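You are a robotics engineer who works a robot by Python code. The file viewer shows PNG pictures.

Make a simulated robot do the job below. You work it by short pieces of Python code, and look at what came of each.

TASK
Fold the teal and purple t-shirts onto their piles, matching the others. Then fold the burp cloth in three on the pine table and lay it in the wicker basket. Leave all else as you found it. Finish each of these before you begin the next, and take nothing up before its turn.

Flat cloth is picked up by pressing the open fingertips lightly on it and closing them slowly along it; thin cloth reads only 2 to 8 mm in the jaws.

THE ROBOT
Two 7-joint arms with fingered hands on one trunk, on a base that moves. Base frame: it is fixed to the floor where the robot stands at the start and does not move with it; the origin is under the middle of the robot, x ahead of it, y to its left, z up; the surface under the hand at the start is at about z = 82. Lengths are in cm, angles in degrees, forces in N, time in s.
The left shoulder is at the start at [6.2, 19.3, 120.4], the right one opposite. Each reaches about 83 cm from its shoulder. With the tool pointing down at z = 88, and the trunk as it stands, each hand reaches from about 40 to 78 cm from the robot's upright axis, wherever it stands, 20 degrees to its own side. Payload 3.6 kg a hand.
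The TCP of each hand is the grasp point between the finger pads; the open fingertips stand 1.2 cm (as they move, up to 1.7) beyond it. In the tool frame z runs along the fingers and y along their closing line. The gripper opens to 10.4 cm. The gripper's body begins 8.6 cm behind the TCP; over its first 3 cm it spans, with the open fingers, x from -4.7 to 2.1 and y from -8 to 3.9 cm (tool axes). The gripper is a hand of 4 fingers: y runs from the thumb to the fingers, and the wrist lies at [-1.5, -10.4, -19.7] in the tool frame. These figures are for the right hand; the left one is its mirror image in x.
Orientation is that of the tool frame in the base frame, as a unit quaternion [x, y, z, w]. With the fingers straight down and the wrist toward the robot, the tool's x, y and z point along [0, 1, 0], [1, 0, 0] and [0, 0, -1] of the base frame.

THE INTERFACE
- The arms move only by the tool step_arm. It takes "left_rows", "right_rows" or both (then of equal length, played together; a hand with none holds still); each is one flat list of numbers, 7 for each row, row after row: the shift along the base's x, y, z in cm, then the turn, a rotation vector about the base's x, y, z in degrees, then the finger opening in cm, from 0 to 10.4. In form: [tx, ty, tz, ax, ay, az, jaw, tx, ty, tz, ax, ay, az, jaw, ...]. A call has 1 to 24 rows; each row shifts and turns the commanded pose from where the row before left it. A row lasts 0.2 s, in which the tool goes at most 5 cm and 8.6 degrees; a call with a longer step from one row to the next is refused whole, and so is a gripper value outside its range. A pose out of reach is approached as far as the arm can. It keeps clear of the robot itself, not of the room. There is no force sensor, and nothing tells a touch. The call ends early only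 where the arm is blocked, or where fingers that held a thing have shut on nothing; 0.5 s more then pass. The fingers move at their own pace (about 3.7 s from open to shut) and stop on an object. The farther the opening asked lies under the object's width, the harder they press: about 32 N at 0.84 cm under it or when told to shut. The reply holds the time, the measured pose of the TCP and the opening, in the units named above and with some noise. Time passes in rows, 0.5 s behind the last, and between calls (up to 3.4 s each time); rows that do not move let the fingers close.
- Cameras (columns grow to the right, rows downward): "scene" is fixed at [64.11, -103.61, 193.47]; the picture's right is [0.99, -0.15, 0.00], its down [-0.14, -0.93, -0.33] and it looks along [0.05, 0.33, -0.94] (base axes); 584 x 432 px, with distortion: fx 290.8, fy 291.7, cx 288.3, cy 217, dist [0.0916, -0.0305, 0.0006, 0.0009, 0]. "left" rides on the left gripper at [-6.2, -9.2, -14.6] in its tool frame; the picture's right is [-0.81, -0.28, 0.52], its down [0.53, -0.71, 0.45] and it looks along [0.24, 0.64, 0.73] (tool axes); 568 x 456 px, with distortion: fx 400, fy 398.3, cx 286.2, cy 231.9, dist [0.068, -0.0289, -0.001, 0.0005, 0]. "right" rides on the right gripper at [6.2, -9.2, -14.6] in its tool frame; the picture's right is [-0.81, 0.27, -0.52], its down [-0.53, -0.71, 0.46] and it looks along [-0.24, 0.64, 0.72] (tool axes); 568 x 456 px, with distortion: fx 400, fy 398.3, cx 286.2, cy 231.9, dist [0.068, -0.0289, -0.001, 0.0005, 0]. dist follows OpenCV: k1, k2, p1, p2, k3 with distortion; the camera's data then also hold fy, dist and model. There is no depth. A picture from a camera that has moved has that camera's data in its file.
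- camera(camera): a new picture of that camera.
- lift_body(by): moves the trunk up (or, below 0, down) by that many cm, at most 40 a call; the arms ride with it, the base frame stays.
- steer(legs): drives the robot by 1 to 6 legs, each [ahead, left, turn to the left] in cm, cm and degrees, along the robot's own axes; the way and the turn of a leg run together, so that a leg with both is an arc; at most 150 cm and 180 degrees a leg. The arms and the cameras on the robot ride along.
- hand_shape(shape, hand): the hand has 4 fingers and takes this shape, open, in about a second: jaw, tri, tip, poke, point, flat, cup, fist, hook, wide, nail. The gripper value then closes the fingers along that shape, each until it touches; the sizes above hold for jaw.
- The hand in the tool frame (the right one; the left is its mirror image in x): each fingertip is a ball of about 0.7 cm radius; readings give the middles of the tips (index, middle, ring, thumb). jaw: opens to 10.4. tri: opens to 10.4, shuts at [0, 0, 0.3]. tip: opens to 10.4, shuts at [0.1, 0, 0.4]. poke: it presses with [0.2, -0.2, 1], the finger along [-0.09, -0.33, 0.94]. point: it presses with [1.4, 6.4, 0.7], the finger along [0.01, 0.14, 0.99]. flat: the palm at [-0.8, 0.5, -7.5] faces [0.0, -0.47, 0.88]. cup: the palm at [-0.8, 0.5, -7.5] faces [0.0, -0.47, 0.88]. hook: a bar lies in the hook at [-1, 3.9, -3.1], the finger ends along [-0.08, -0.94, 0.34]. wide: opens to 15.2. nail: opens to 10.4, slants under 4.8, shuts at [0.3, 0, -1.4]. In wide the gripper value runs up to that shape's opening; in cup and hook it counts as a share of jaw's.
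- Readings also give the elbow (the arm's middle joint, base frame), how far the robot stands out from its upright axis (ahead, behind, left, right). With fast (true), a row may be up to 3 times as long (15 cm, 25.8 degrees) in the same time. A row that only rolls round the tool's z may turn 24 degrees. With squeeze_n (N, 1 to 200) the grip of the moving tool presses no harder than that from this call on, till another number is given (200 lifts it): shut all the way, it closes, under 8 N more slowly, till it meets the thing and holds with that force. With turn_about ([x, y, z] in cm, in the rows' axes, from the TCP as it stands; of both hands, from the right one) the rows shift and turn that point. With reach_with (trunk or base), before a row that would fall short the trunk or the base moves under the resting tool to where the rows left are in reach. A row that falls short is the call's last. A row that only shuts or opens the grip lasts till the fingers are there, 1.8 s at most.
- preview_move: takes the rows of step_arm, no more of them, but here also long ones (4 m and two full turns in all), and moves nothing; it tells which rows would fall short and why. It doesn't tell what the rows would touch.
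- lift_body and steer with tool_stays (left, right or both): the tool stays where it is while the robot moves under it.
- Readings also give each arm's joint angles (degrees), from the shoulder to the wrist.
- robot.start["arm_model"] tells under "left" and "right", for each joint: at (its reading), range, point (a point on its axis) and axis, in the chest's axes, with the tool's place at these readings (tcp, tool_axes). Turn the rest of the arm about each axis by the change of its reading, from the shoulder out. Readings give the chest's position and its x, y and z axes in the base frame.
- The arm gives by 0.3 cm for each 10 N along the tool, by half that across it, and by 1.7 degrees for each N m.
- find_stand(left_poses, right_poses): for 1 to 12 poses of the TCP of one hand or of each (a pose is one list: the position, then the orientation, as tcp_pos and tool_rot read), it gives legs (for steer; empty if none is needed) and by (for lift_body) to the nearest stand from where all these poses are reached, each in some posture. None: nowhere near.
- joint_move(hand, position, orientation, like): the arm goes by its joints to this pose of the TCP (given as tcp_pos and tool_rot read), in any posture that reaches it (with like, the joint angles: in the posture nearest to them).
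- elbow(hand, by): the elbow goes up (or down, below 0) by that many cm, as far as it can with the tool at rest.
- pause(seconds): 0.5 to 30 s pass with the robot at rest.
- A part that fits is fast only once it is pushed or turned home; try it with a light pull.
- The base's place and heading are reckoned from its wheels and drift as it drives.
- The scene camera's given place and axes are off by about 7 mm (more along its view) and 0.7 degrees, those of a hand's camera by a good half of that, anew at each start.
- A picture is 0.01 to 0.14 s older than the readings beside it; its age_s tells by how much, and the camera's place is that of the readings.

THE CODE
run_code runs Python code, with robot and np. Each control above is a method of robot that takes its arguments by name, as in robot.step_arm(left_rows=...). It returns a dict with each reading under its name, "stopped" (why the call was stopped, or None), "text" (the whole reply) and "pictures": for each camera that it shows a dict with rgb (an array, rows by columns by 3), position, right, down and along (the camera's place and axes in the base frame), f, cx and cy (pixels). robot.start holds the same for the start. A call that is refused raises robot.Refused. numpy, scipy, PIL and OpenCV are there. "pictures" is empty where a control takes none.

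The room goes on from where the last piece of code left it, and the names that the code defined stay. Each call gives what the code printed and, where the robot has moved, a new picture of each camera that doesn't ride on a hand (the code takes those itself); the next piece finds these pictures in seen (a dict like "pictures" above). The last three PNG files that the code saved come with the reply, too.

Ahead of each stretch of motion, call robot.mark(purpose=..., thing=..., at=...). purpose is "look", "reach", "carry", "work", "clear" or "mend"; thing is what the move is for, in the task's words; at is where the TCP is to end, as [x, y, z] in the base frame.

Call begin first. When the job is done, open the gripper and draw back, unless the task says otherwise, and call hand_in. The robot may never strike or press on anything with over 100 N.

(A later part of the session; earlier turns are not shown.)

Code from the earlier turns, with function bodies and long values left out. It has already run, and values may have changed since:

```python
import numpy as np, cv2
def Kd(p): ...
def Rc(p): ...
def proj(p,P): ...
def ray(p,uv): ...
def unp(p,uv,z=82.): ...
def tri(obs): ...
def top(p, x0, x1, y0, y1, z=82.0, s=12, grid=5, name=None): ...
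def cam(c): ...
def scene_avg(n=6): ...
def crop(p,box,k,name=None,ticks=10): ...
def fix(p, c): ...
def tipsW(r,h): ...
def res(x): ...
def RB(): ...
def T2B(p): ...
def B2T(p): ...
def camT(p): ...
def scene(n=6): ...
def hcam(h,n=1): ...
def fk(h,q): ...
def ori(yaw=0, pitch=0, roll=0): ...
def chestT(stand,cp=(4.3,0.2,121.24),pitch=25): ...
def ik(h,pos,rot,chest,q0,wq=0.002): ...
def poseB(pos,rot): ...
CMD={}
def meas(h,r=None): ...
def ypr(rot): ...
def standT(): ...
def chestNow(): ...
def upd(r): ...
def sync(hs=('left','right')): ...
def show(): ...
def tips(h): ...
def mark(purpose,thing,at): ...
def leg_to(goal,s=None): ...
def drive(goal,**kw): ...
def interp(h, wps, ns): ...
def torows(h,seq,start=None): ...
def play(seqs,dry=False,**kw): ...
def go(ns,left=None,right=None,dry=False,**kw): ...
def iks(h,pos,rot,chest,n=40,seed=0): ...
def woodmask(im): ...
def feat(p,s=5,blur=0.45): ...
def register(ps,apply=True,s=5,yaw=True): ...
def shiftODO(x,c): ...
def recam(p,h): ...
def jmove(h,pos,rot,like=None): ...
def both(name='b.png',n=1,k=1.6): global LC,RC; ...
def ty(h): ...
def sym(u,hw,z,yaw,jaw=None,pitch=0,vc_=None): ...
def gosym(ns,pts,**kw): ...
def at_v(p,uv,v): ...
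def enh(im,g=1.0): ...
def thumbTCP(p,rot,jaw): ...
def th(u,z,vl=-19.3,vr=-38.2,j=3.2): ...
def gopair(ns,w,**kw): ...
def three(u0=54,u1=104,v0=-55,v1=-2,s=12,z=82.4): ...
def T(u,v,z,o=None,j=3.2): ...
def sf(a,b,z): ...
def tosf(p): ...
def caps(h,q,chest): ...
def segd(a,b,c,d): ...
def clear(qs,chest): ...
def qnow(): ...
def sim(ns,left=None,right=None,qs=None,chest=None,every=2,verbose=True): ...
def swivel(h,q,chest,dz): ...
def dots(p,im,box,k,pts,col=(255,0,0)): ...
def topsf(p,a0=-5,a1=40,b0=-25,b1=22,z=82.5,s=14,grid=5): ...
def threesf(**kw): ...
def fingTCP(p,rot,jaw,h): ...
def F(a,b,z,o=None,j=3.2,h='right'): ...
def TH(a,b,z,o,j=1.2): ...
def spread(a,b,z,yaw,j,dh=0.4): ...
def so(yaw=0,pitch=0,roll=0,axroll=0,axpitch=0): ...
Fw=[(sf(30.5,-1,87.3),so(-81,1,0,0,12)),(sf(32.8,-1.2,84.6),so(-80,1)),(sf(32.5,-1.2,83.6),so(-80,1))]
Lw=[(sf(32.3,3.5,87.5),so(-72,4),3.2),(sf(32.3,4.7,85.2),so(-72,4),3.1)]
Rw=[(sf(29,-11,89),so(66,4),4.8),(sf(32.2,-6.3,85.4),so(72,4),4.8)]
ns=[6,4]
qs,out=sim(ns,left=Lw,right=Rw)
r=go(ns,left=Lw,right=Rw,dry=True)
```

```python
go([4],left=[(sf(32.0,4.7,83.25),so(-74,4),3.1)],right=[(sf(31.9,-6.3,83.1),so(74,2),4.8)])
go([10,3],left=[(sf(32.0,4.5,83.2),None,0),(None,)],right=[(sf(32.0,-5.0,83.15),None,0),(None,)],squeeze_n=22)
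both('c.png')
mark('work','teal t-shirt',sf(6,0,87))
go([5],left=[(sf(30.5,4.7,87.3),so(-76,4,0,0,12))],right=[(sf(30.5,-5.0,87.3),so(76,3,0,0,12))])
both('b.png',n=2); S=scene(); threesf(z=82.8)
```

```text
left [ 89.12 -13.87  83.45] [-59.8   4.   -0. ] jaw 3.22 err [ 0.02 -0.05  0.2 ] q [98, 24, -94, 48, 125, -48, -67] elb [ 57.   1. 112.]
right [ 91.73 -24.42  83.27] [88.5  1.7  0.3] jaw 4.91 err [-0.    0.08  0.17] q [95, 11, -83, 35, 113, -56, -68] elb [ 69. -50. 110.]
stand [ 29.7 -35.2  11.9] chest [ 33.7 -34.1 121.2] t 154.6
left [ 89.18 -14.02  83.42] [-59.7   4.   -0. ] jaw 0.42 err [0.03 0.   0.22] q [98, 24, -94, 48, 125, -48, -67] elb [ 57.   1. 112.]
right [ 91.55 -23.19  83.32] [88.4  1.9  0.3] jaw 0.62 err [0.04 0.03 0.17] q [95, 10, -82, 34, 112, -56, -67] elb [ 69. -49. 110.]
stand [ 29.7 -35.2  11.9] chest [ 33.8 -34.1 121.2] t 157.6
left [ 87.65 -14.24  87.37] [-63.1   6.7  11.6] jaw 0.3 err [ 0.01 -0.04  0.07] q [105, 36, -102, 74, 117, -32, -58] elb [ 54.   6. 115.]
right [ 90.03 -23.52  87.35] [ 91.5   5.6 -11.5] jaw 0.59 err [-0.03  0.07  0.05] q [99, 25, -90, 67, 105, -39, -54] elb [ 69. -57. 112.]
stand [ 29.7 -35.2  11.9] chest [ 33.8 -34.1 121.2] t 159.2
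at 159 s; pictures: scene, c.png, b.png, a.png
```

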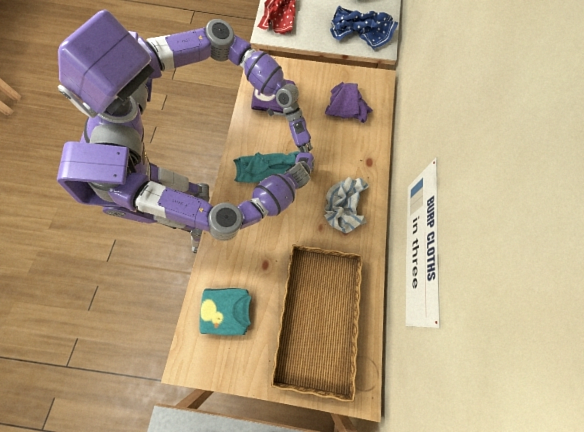

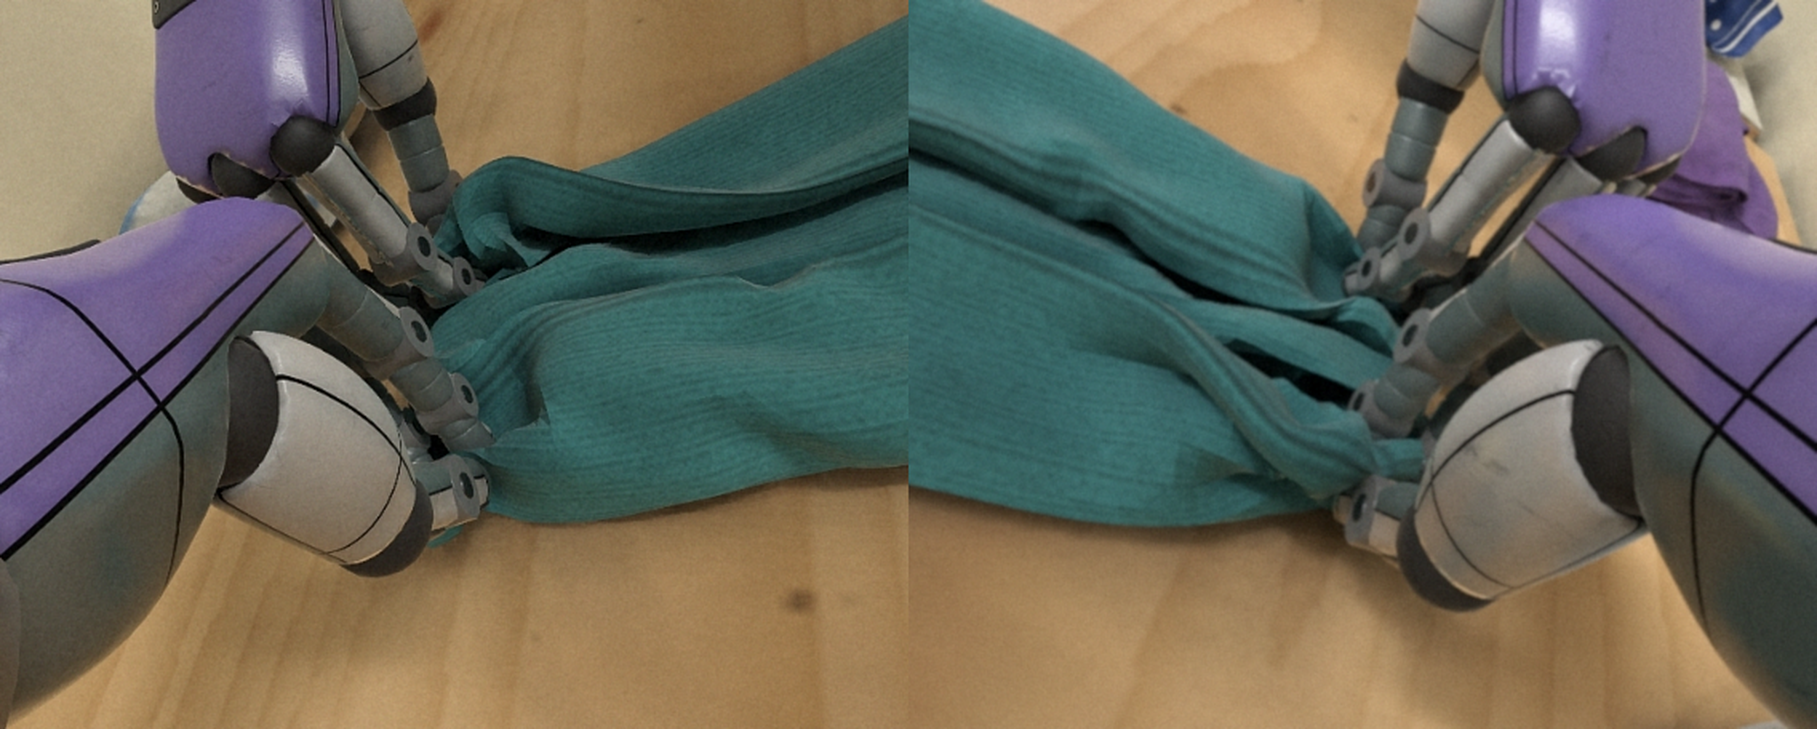

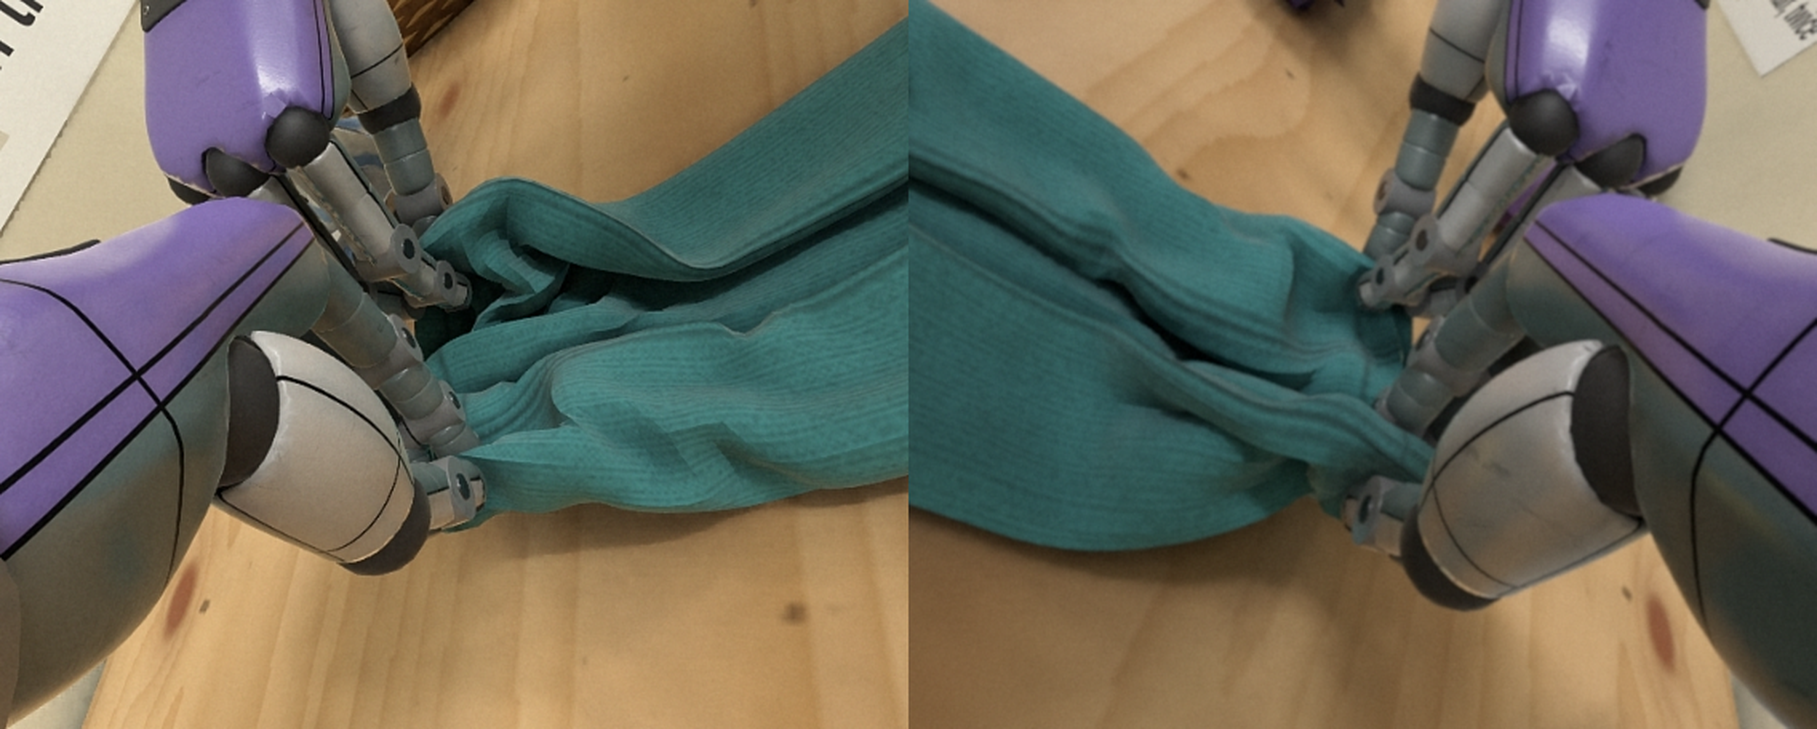

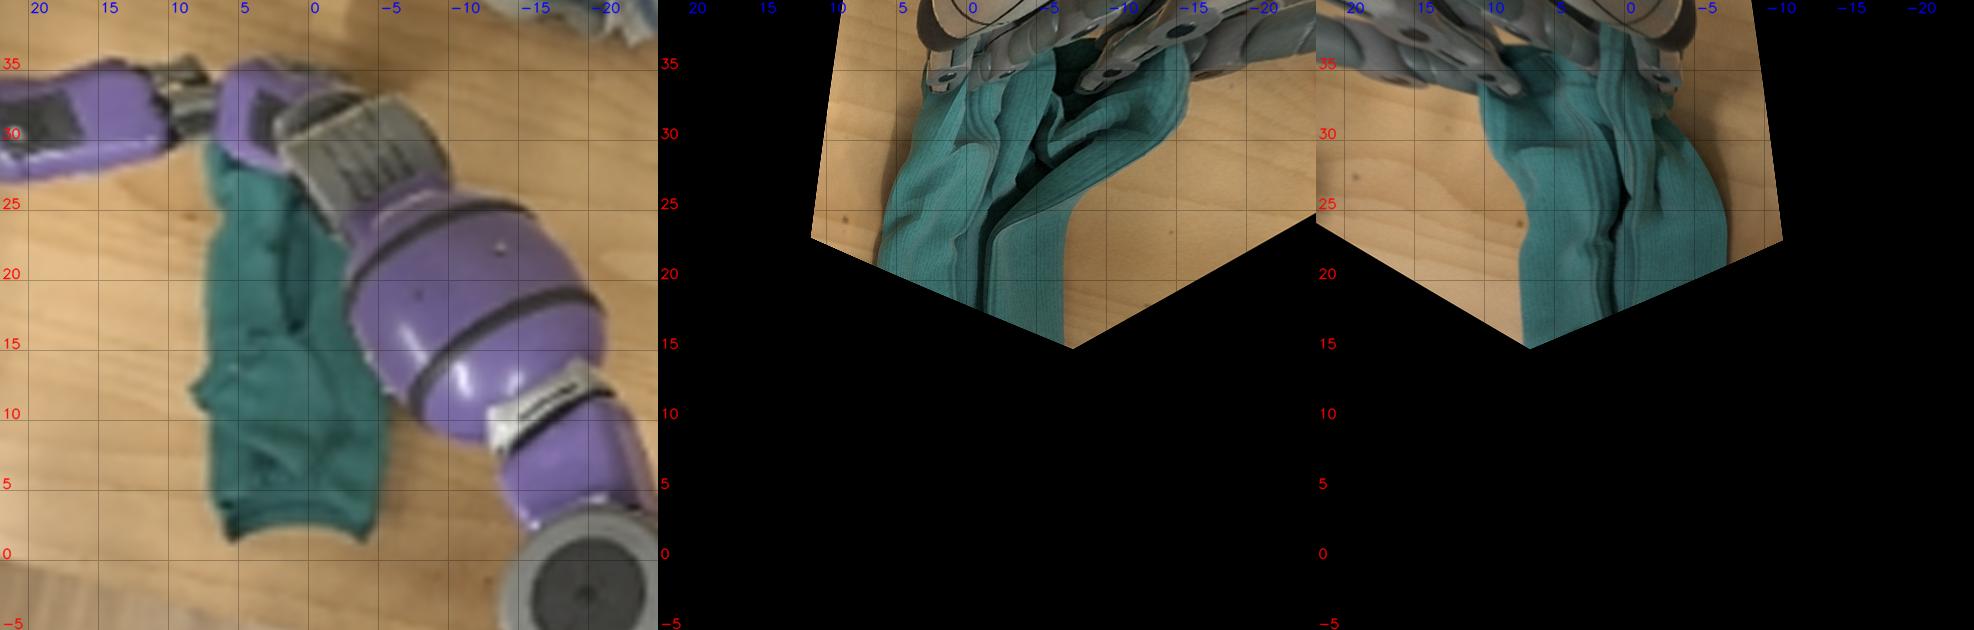

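```python
def hem(a,z,ap,yaw=80,c=0.3,hw=5.0,j=None): return (sf(a,c+hw,z),so(-yaw,5,0,0,ap),j),(sf(a,c-hw,z),so(yaw,5,0,0,ap),j)
w=[hem(24.5,90.8,32,c=0),hem(17.5,91.3,48,82,c=.3),hem(10.5,89,64,84,c=.6)]
qs,out=sim([4,4,4],left=[x[0] for x in w],right=[x[1] for x in w])
r=gopair([4,4,4],w,dry=True)
if min(o[1] for o in out)>0.5 and 'every row' in r['text']:
    gopair([4,4,4],w)
    both('b.png',n=2); S=scene(); threesf(z=83.5)
```

```text
1:0.9 fing-fing e0.0 low94palm | 3:1.1 fing-fing e0.0 low95palm | 5:1.1 fing-fing e0.0 low95cam | 7:1.0 fing-fing e0.0 low93cam | 9:0.9 fing-fing e0.0 low90cam | 11:0.9 fing-fing e0.0 low86cam
{'left': [36, 60, -59, 134, -33, -26, 6], 'right': [40, 48, -62, 131, -18, -28, -13]}
left rows 12 max step 1.96 5.2
right rows 12 max step 1.96 5.2
every row is in reach
left fingertips at the last pose, as now bent (base frame): [[60.3, -38.0, 88.6], [60.7, -37.2, 90.0], [61.3, -36.8, 91.5], [60.1, -36.6, 88.9]]
right fingertips at the last pose, as now bent (base frame): [[59.9, -45.3, 88.6], [60.4, -46.0, 90.0], [60.9, -46.4, 91.5], [59.7, -46.7, 89.0]]
left [ 67.96 -18.37  89.11] [-77.3   7.4  64.3] jaw 0.01 err [-0.09 -0.07  0.11] q [48, 63, -73, 134, -39, -31, 17] elb [ 33.  13. 105.]
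right [ 70.51 -27.97  89.04] [106.    7.4 -64.2] jaw 0.57 err [-0.03  0.01  0.04] q [48, 51, -71, 131, -25, -31, -2] elb [ 53. -72. 101.]
stand [ 29.7 -35.2  11.9] chest [ 33.8 -34.1 121.2] t 162.2
at 163 s; pictures: scene, b.png, a.png
```

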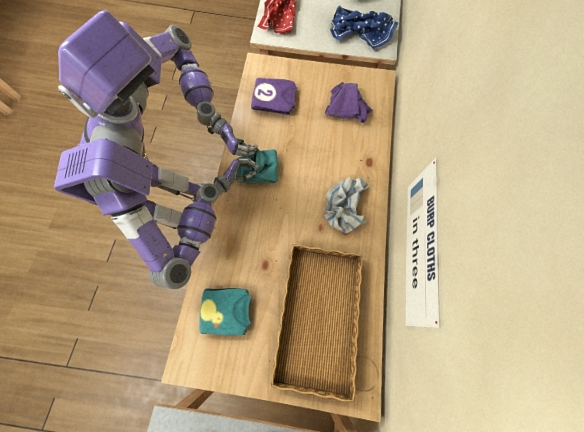

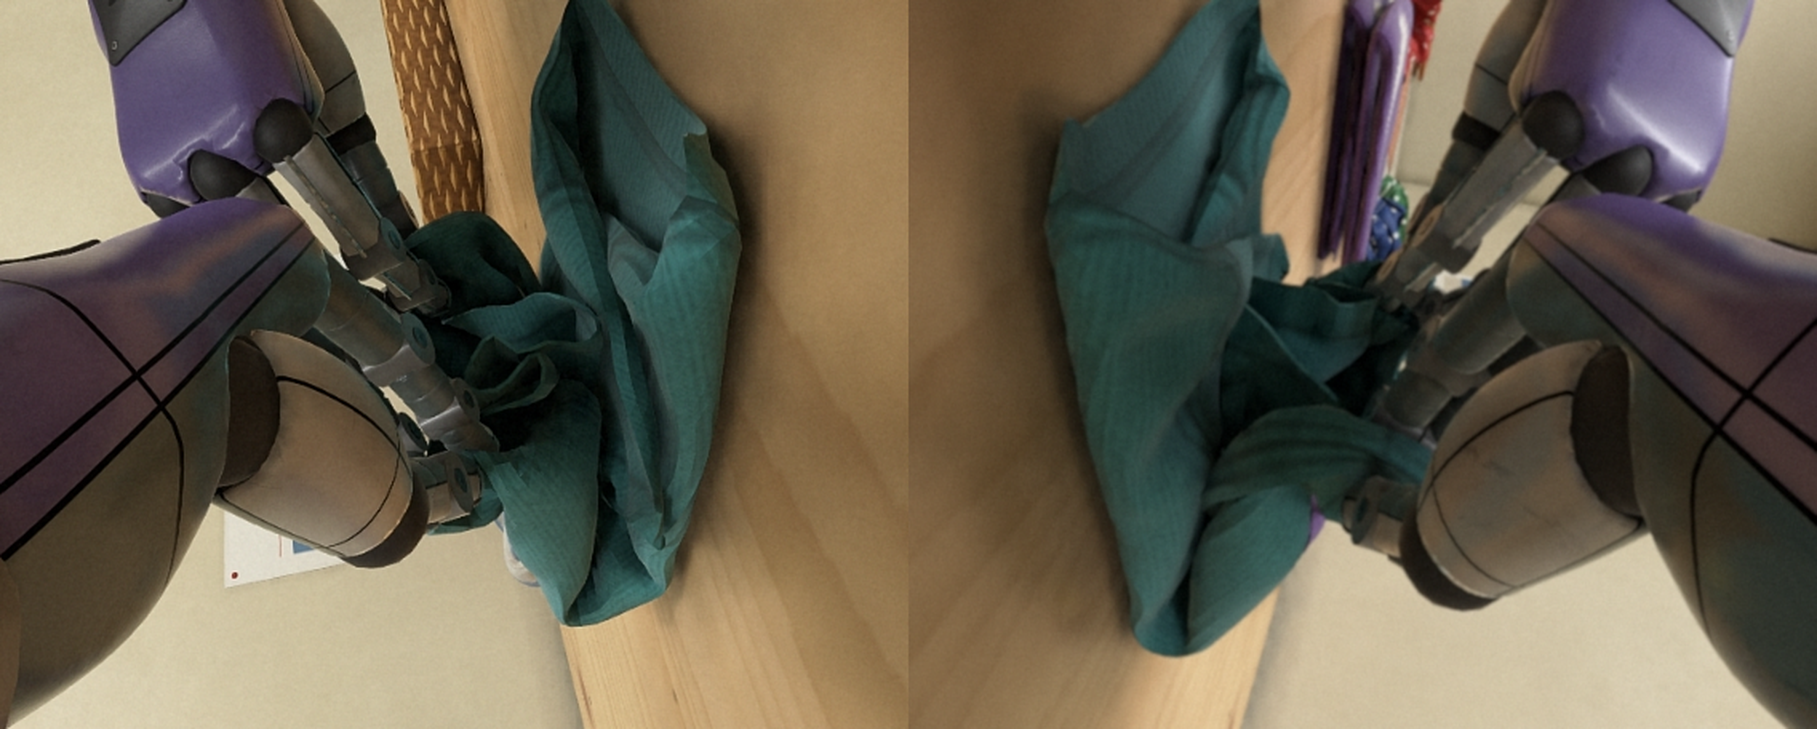

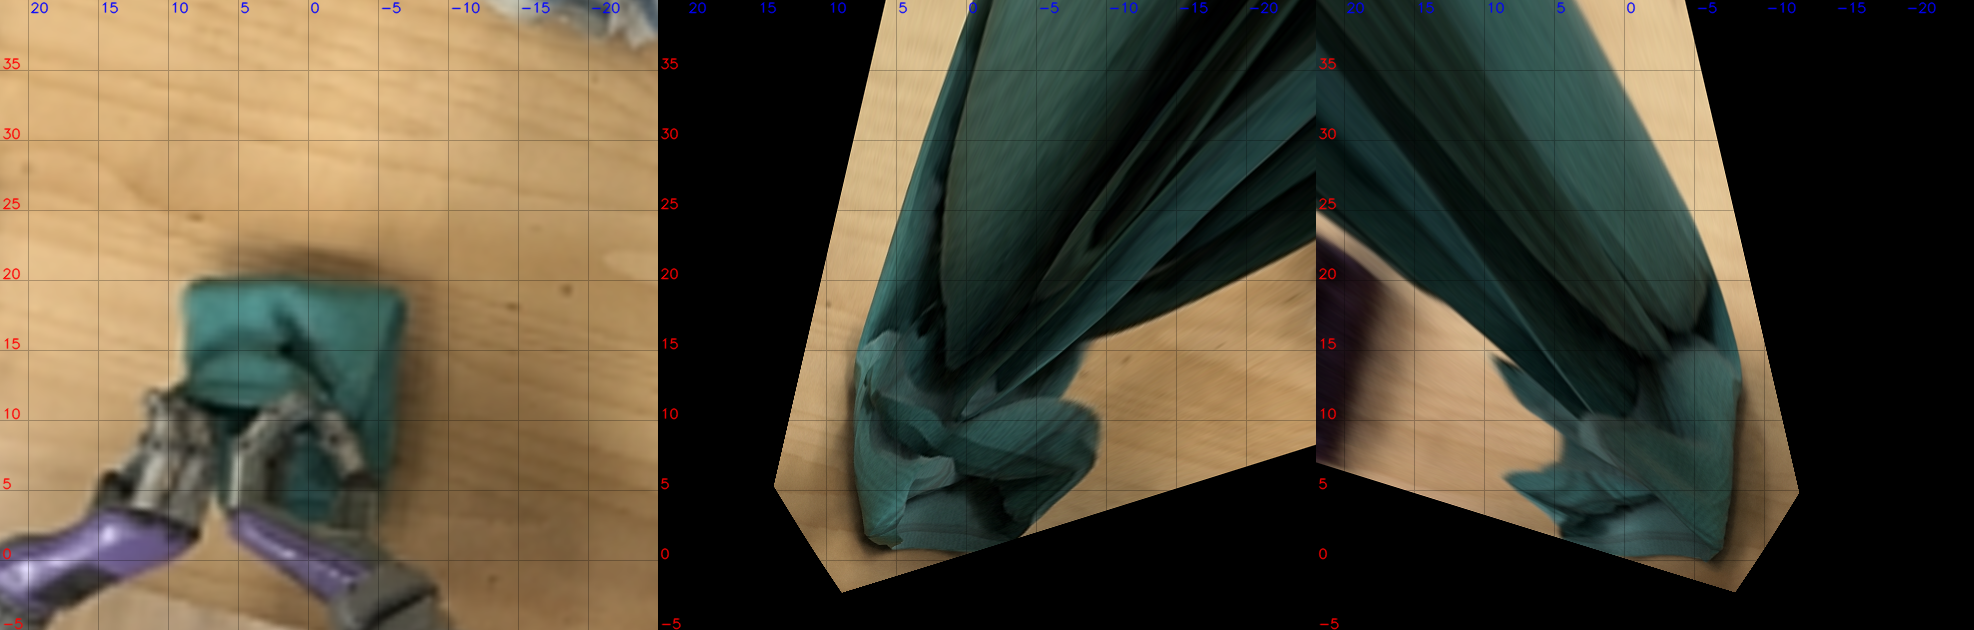

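```python
w=[hem(6.2,86.8,62,84,c=.7)]
qs,out=sim([5],left=[x[0] for x in w],right=[x[1] for x in w])
r=gopair([5],w,dry=True)
if min(o[1] for o in out)>0.5 and 'every row' in r['text'] and min(o[5] for o in out)>83:
    gopair([5],w)
    both('b.png',n=2); S=scene(); threesf(z=83.5)
```

```text
0:0.9 fing-fing e0.0 low86cam | 2:0.9 fing-fing e0.0 low86cam | 4:0.9 fing-fing e0.0 low85cam
{'left': [40, 63, -74, 136, -49, -32, 21], 'right': [40, 52, -71, 133, -32, -31, 0]}
left rows 5 max step 0.97 0.4
right rows 5 max step 0.97 0.4
every row is in reach
left fingertips at the last pose, as now bent (base frame): [[55.8, -37.6, 86.0], [56.6, -36.8, 87.7], [57.1, -36.4, 89.2], [55.8, -36.5, 86.8]]
right fingertips at the last pose, as now bent (base frame): [[55.6, -45.0, 86.4], [56.1, -45.7, 87.8], [56.7, -46.1, 89.3], [55.4, -46.5, 86.8]]
left [ 63.8  -19.37  86.91] [-77.2   7.6  62. ] jaw 0.01 err [-0.06 -0.1   0.11] q [39, 63, -73, 136, -48, -32, 20] elb [ 31.  12. 105.]
right [ 66.34 -28.89  86.83] [105.8   7.7 -62.3] jaw 0.57 err [-0.01  0.06  0.03] q [41, 51, -72, 133, -33, -32, 2] elb [ 51. -73. 100.]
stand [ 29.7 -35.2  11.9] chest [ 33.8 -34.1 121.3] t 164.0
at 169 s; pictures: scene, b.png, a.png
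```

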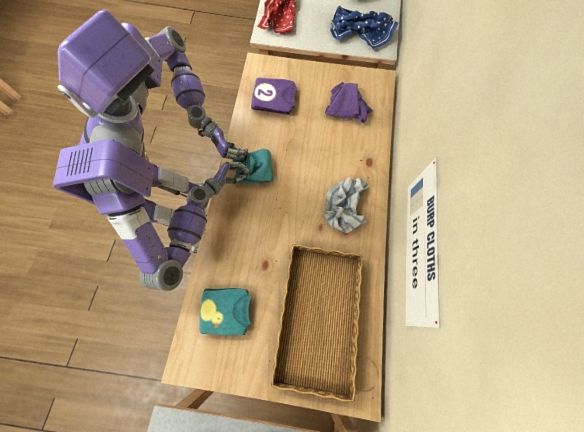

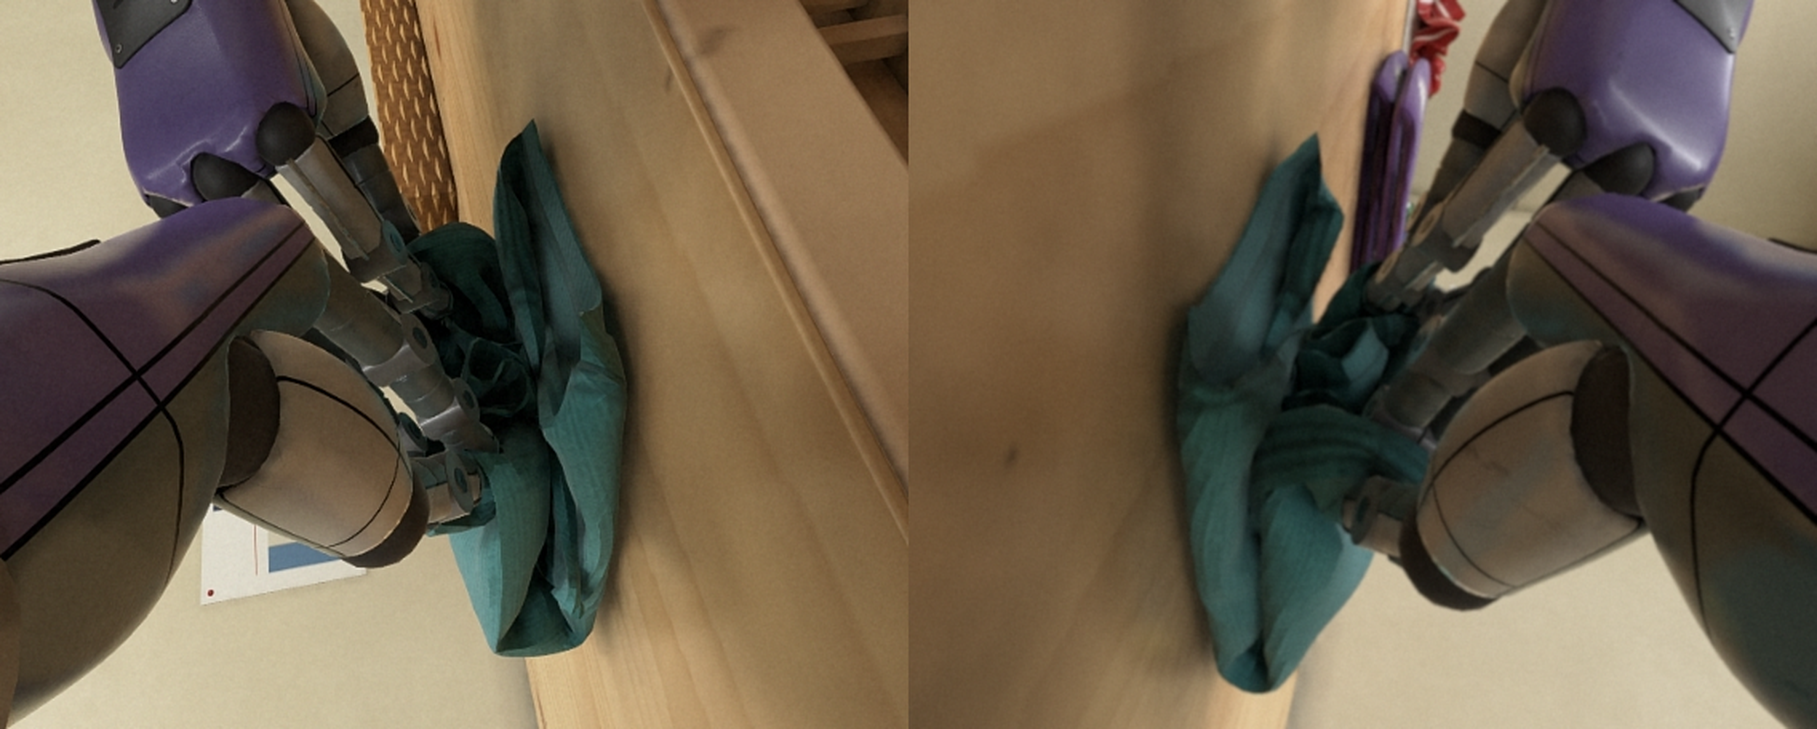

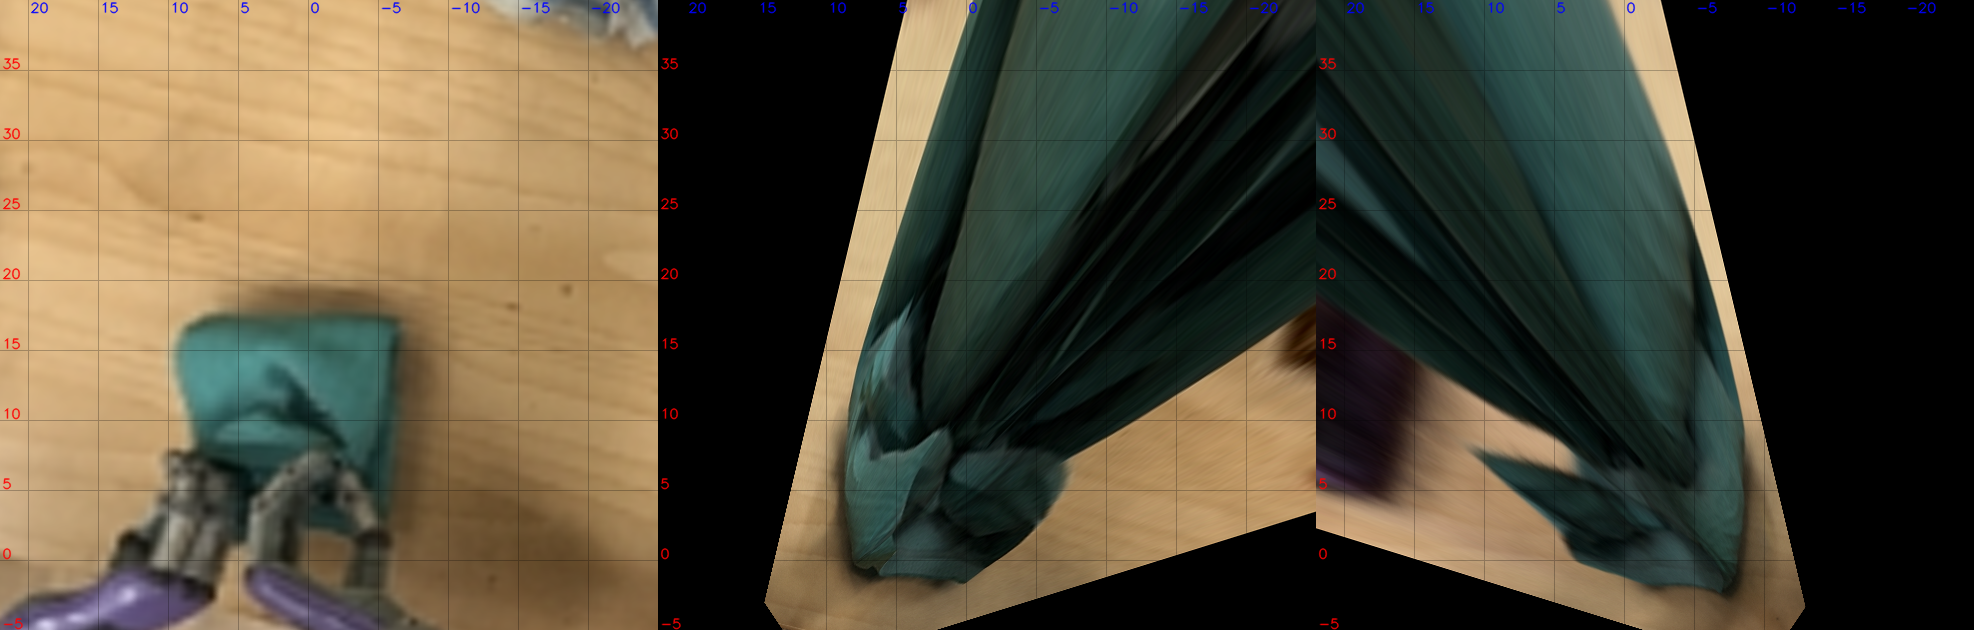

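```python
w=[hem(6.0,86.6,62,84,c=.7,hw=5.8,j=2.6),hem(3,88.3,58,82,c=.7,hw=6.5,j=2.8),hem(6,94,30,60,c=.7,hw=10,j=3)]
ns=[5,3,6]
qs,out=sim(ns,left=[x[0] for x in w],right=[x[1] for x in w])
r=gopair(ns,w,dry=True)
if min(o[1] for o in out)>0.5 and 'every row' in r['text'] and min(o[5] for o in out)>83:
    mark('clear','teal t-shirt',w[-1][0][0])
    gopair(ns,w)
    both('b.png',n=2); S=scene(); threesf(z=84)
```

```text
1:1.5 fing-fing e0.0 low85cam | 3:2.2 fing-fing e0.0 low85cam | 5:2.9 fing-fing e0.0 low85cam | 7:4.0 fing-fing e0.0 low87cam | 9:5.9 fing-fing e1.2 low89cam | 11:9.1 fing-fing e2.5 low92cam | 13:12.8 fing-fing e2.4 low97palm
{'left': [22, 76, -30, 144, 21, -26, 12], 'right': [82, 67, -91, 144, 5, -37, 35]}
left rows 14 max step 1.83 5.9
right rows 14 max step 1.89 5.9
left hand would fall short: row 9, 10, 11, 12, 13, 14 (row 9: joint 4 at its end (1 is at the shoulder); short by 0.4 cm and 3.0 degrees; the last pose is in reach with the trunk moved by 5.0 cm; with reach_with the robot looks for a place from which the rows are in reach)
right hand would fall short: row 10, 11, 12, 13, 14 (row 10: joint 4 at its end (1 is at the shoulder); short by 0.7 cm and 3.0 degrees; the last pose is in reach with the trunk moved by 5.0 cm; with reach_with the robot looks for a place from which the rows are in reach)
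left fingertips at the last pose, as now bent (base frame): [[55.9, -32.8, 93.6], [57.0, -31.3, 94.4], [58.0, -30.3, 95.3], [55.8, -31.5, 94.0]]
right fingertips at the last pose, as now bent (base frame): [[55.4, -50.0, 93.9], [56.2, -51.3, 94.6], [57.2, -52.3, 95.4], [54.9, -51.5, 94.0]]
at 172 s; pictures: scene
```

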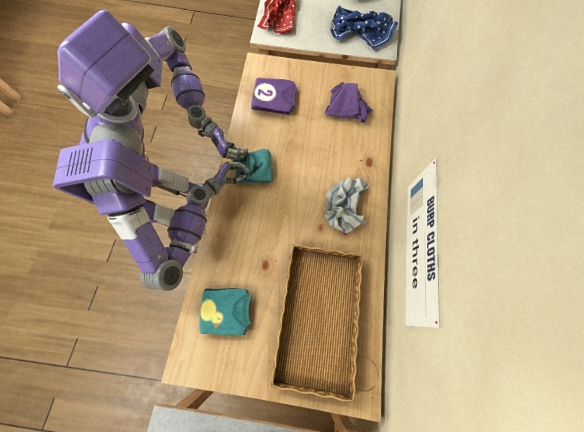

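```python
w=[hem(6.0,86.6,62,84,c=.7,hw=5.8,j=2.6),hem(3.5,88.0,55,82,c=.7,hw=6.5,j=2.8),hem(7,92.5,10,62,c=.7,hw=11,j=3)]
ns=[5,3,7]
qs,out=sim(ns,left=[x[0] for x in w],right=[x[1] for x in w])
r=gopair(ns,w,dry=True)
if min(o[1] for o in out)>0.5 and 'every row' in r['text'] and min(o[5] for o in out)>83:
    mark('clear','teal t-shirt',w[-1][0][0])
    gopair(ns,w)
    both('b.png',n=2); S=scene(); threesf(z=84)
```

```text
0:1.2 fing-fing e0.0 low85cam | 2:1.8 fing-fing e0.0 low85cam | 4:2.5 fing-fing e0.0 low85cam | 6:3.5 fing-fing e0.0 low86cam | 8:4.7 fing-fing e0.4 low89cam | 10:7.1 fing-fing e1.6 low93palm | 12:10.2 fing-fing e1.0 low95palm | 14:14.1 fing-fing e0.0 low98palm
{'left': [52, 75, -48, 140, 57, -42, 1], 'right': [78, 64, -74, 138, 50, -45, 11]}
left rows 15 max step 1.65 7.0
right rows 15 max step 1.71 7.0
left hand would fall short: row 9, 10, 11, 12, 13, 14 (row 9: joint 4 at its end (1 is at the shoulder); short by 0.4 cm and 3.0 degrees; another posture of the arm reaches the last pose; with reach_with the robot looks for a place from which the rows are in reach)
right hand would fall short: row 10, 11, 12 (row 10: joint 4 at its end (1 is at the shoulder); short by 0.5 cm and 4.0 degrees; another posture of the arm reaches the last pose; with reach_with the robot looks for a place from which the rows are in reach)
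left fingertips at the last pose, as now bent (base frame): [[56.7, -31.8, 92.1], [58.1, -30.4, 92.5], [59.4, -29.4, 93.0], [56.9, -30.5, 92.6]]
right fingertips at the last pose, as now bent (base frame): [[56.3, -51.1, 92.3], [57.3, -52.3, 92.6], [58.5, -53.3, 93.0], [55.8, -52.5, 92.5]]
at 176 s; pictures: scene
```

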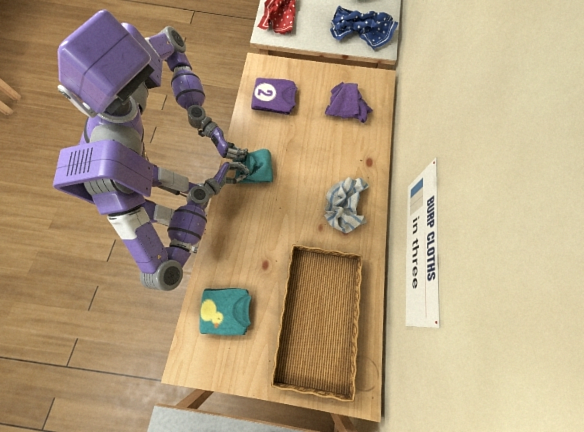

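```python
w=[hem(6.0,86.6,62,84,c=.7,hw=5.8,j=2.6),hem(4.2,87.8,57,83,c=.7,hw=6.5,j=2.8),hem(7,88.8,35,78,c=.7,hw=11,j=3),hem(11,92,10,66,c=.7,hw=13,j=3)]
ns=[5,3,4,4]
qs,out=sim(ns,left=[x[0] for x in w],right=[x[1] for x in w])
if min(o[1] for o in out)>0.5 and max(o[4] for o in out)<.3 and min(o[5] for o in out)>83:
    mark('clear','teal t-shirt',w[-1][0][0])
    gopair(ns,w)
    both('b.png',n=2); S=scene(); threesf(z=84)
```

```text
1:1.5 fing-fing e0.0 low85cam | 3:2.1 fing-fing e0.0 low85cam | 5:2.9 fing-fing e0.0 low85cam | 7:3.9 fing-fing e0.0 low87cam | 9:8.2 fing-fing e0.0 low90cam | 11:13.2 fing-fing e0.0 low93palm | 13:15.9 fing-fing e0.0 low95palm | 15:17.8 fing-fing e0.0 low97palm
{'left': [83, 76, -78, 129, 73, -33, -14], 'right': [83, 63, -76, 127, 66, -40, -7]}
left [ 66.48 -10.35  92.08] [-53.1   8.6   9.2] jaw 2.83 err [-0.04 -0.02  0.08] q [86, 76, -81, 129, 74, -33, -14] elb [ 34.  16. 116.]
right [ 72.93 -35.43  92.02] [81.7  8.8 -8.9] jaw 2.83 err [-0.05  0.08  0.02] q [87, 63, -80, 127, 67, -39, -6] elb [ 60. -75. 113.]
stand [ 29.7 -35.2  11.9] chest [ 33.8 -34.1 121.3] t 180.5
at 180 s; pictures: scene, b.png, a.png
```

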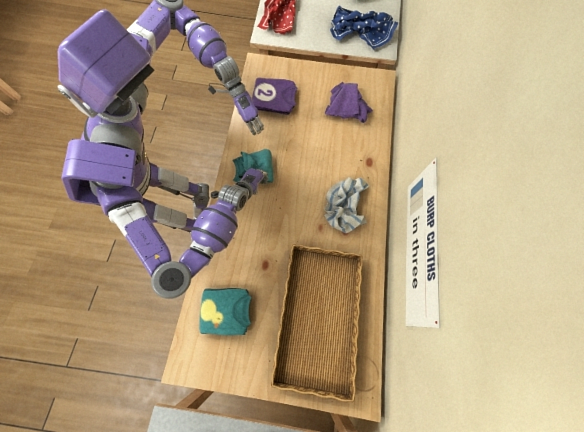

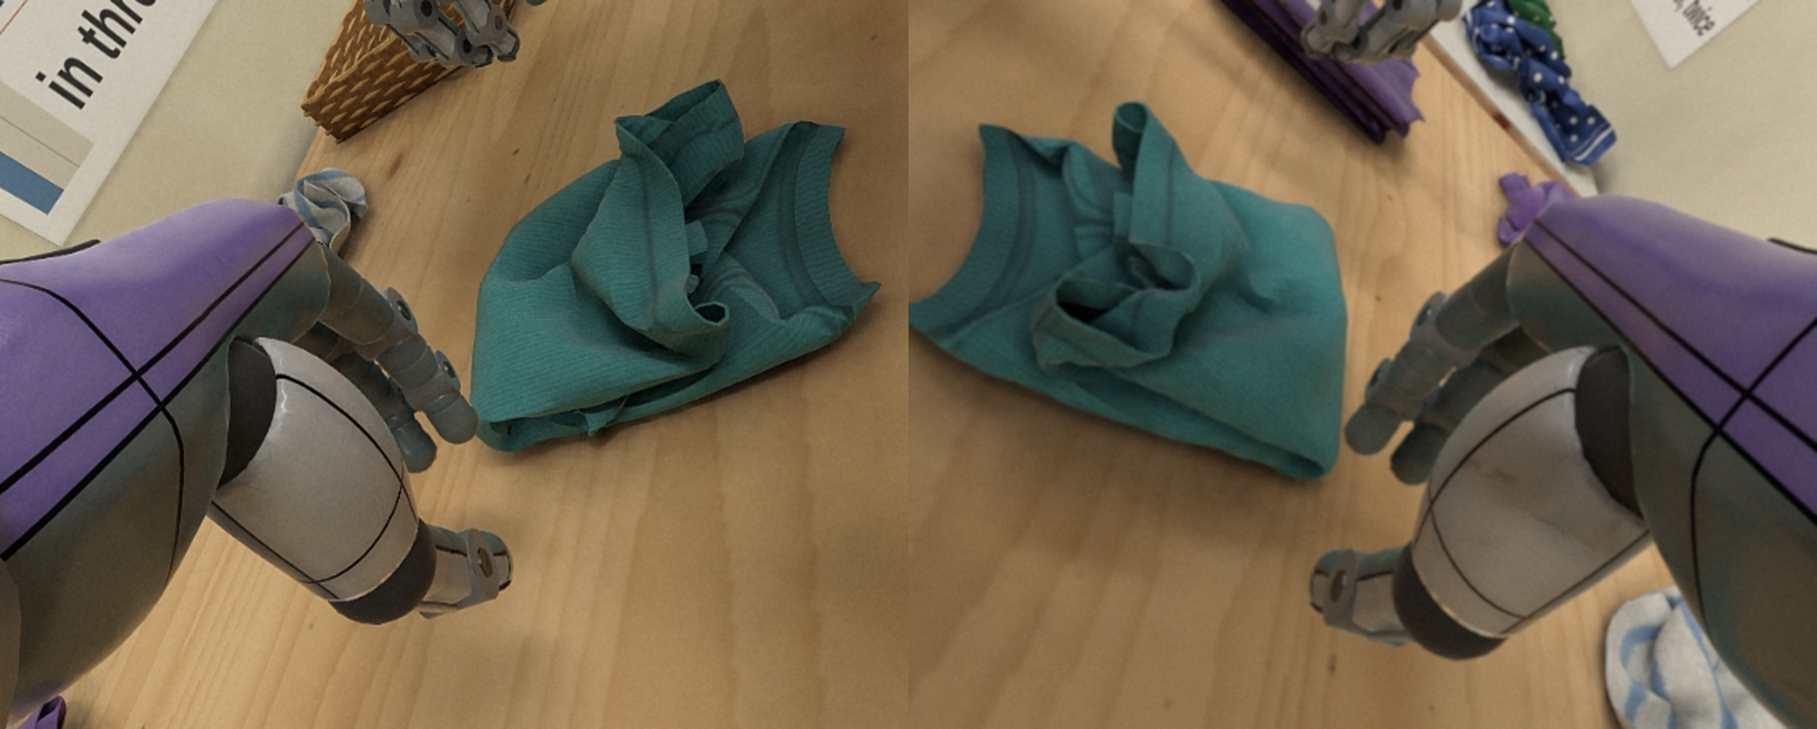

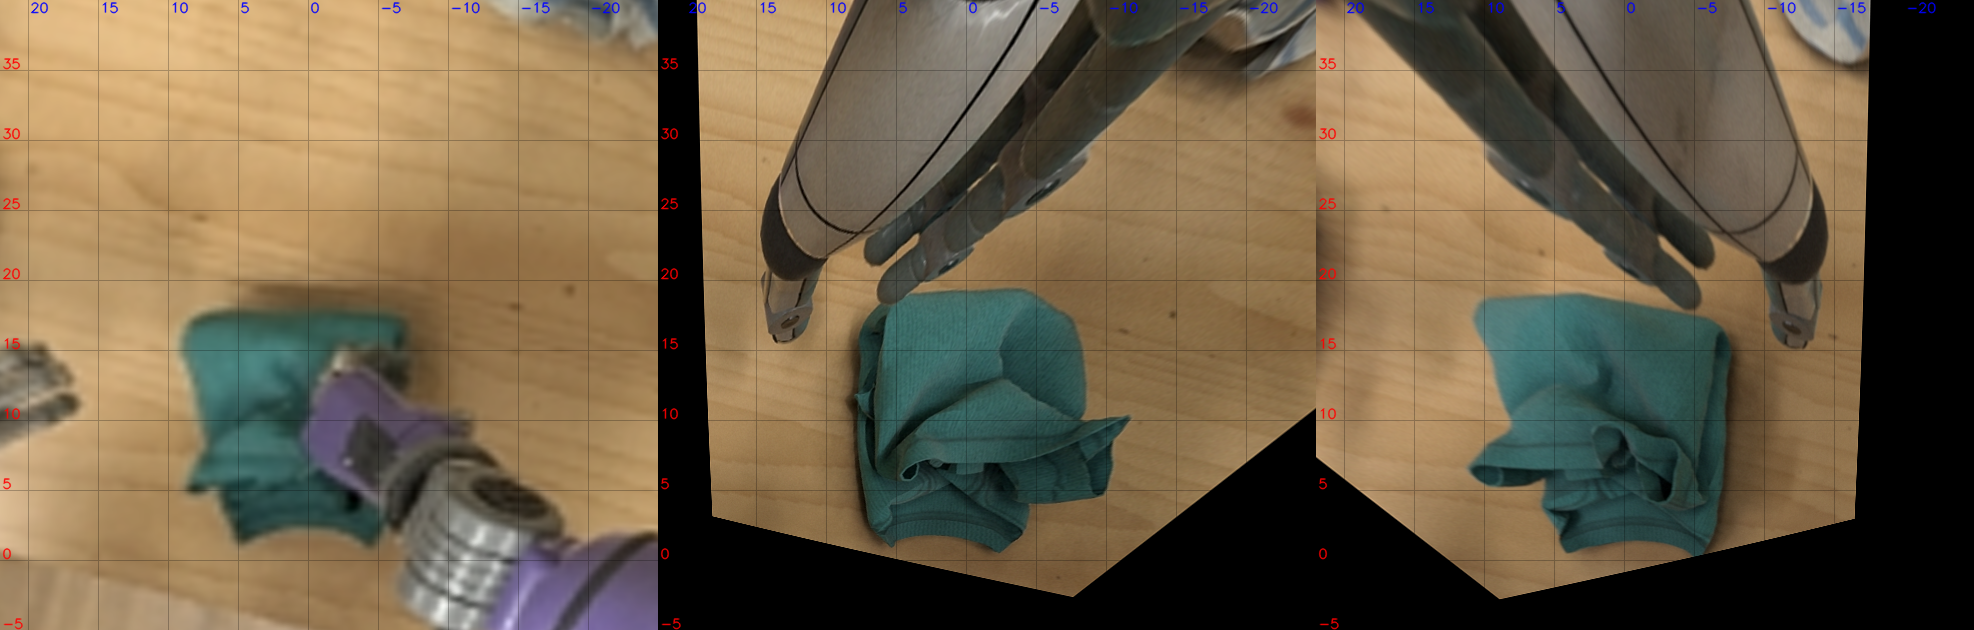

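```python
def fsp(h,a,b,z,j,dh,yaw=8,roll=15):
    sg=1 if h=='right' else -1
    o=so(sg*yaw,-np.degrees(np.arctan2(dh,j+1.35)),0,sg*roll)
    return (fingTCP(sf(a,b,z),o,j,h),o,j)
c=0.8
def fs2(z,j,dh,a=14.3): return fsp('left',a,c+4.3,z,j,dh),fsp('right',a,c-4.3,z,j,dh)
w=[fs2(90,0.8,0.3),fs2(83.85,0.8,0.3)]
w2=[fs2(83.85,j,dh) for j,dh in((3,.6),(6,.5),(8.5,.2),(10.4,0))]
qs,out=sim([8,5,4,6,5,4],left=[x[0] for x in w+w2],right=[x[1] for x in w+w2],every=3)
if min(o[1] for o in out)>0.3 and max(o[4] for o in out)<.3:
    mark('work','teal t-shirt',w[-1][0][0])
    gopair([8,5],w)
    both('b.png',n=2); S=scene(); threesf(z=84)
    for h in CMD: print([(tosf(t),round(t[2],1)) for t in tips(h)])
```

```text
1:11.5 fing-fing e0.0 low97palm | 4:4.9 fing-fing e0.0 low97palm | 7:1.2 cam-cam e0.0 low96palm | 10:1.2 cam-cam e0.0 low92palm | 13:1.3 cam-cam e0.0 low90palm | 16:1.6 cam-cam e0.0 low90palm | 19:1.8 cam-cam e0.0 low90palm | 22:2.0 cam-cam e0.0 low90palm | 25:2.2 cam-cam e0.0 low89palm | 28:2.3 cam-cam e0.0 low89palm | 31:2.5 cam-cam e0.0 low89palm
{'left': [63, 53, -75, 134, 14, -67, 83], 'right': [65, 40, -76, 129, 14, -72, 79]}
left [ 70.85 -18.96  84.71] [  4.3  -5.4 -15.2] jaw 0.78 err [-0.08 -0.08  0.09] q [75, 49, -76, 122, 35, -63, 74] elb [ 44.  10. 106.]
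right [ 72.67 -25.63  84.7 ] [24.6 -5.5 15.1] jaw 0.74 err [-0.01  0.07  0.08] q [74, 36, -74, 116, 34, -69, 71] elb [ 63. -64. 103.]
stand [ 29.7 -35.2  11.9] chest [ 33.7 -34.1 121.2] t 183.6
[(array([14. ,  3.4]), np.float64(84.4)), (array([14.2,  5.1]), np.float64(84.0)), (array([14.6,  6.7]), np.float64(83.9)), (array([11.8,  4.5]), np.float64(84.5))]
[(array([14.1, -1.8]), np.float64(84.3)), (array([14.4, -3.4]), np.float64(83.9)), (array([14.7, -5. ]), np.float64(83.9)), (array([11.9, -2.7]), np.float64(84.5))]
at 184 s; pictures: scene, b.png, a.png
```

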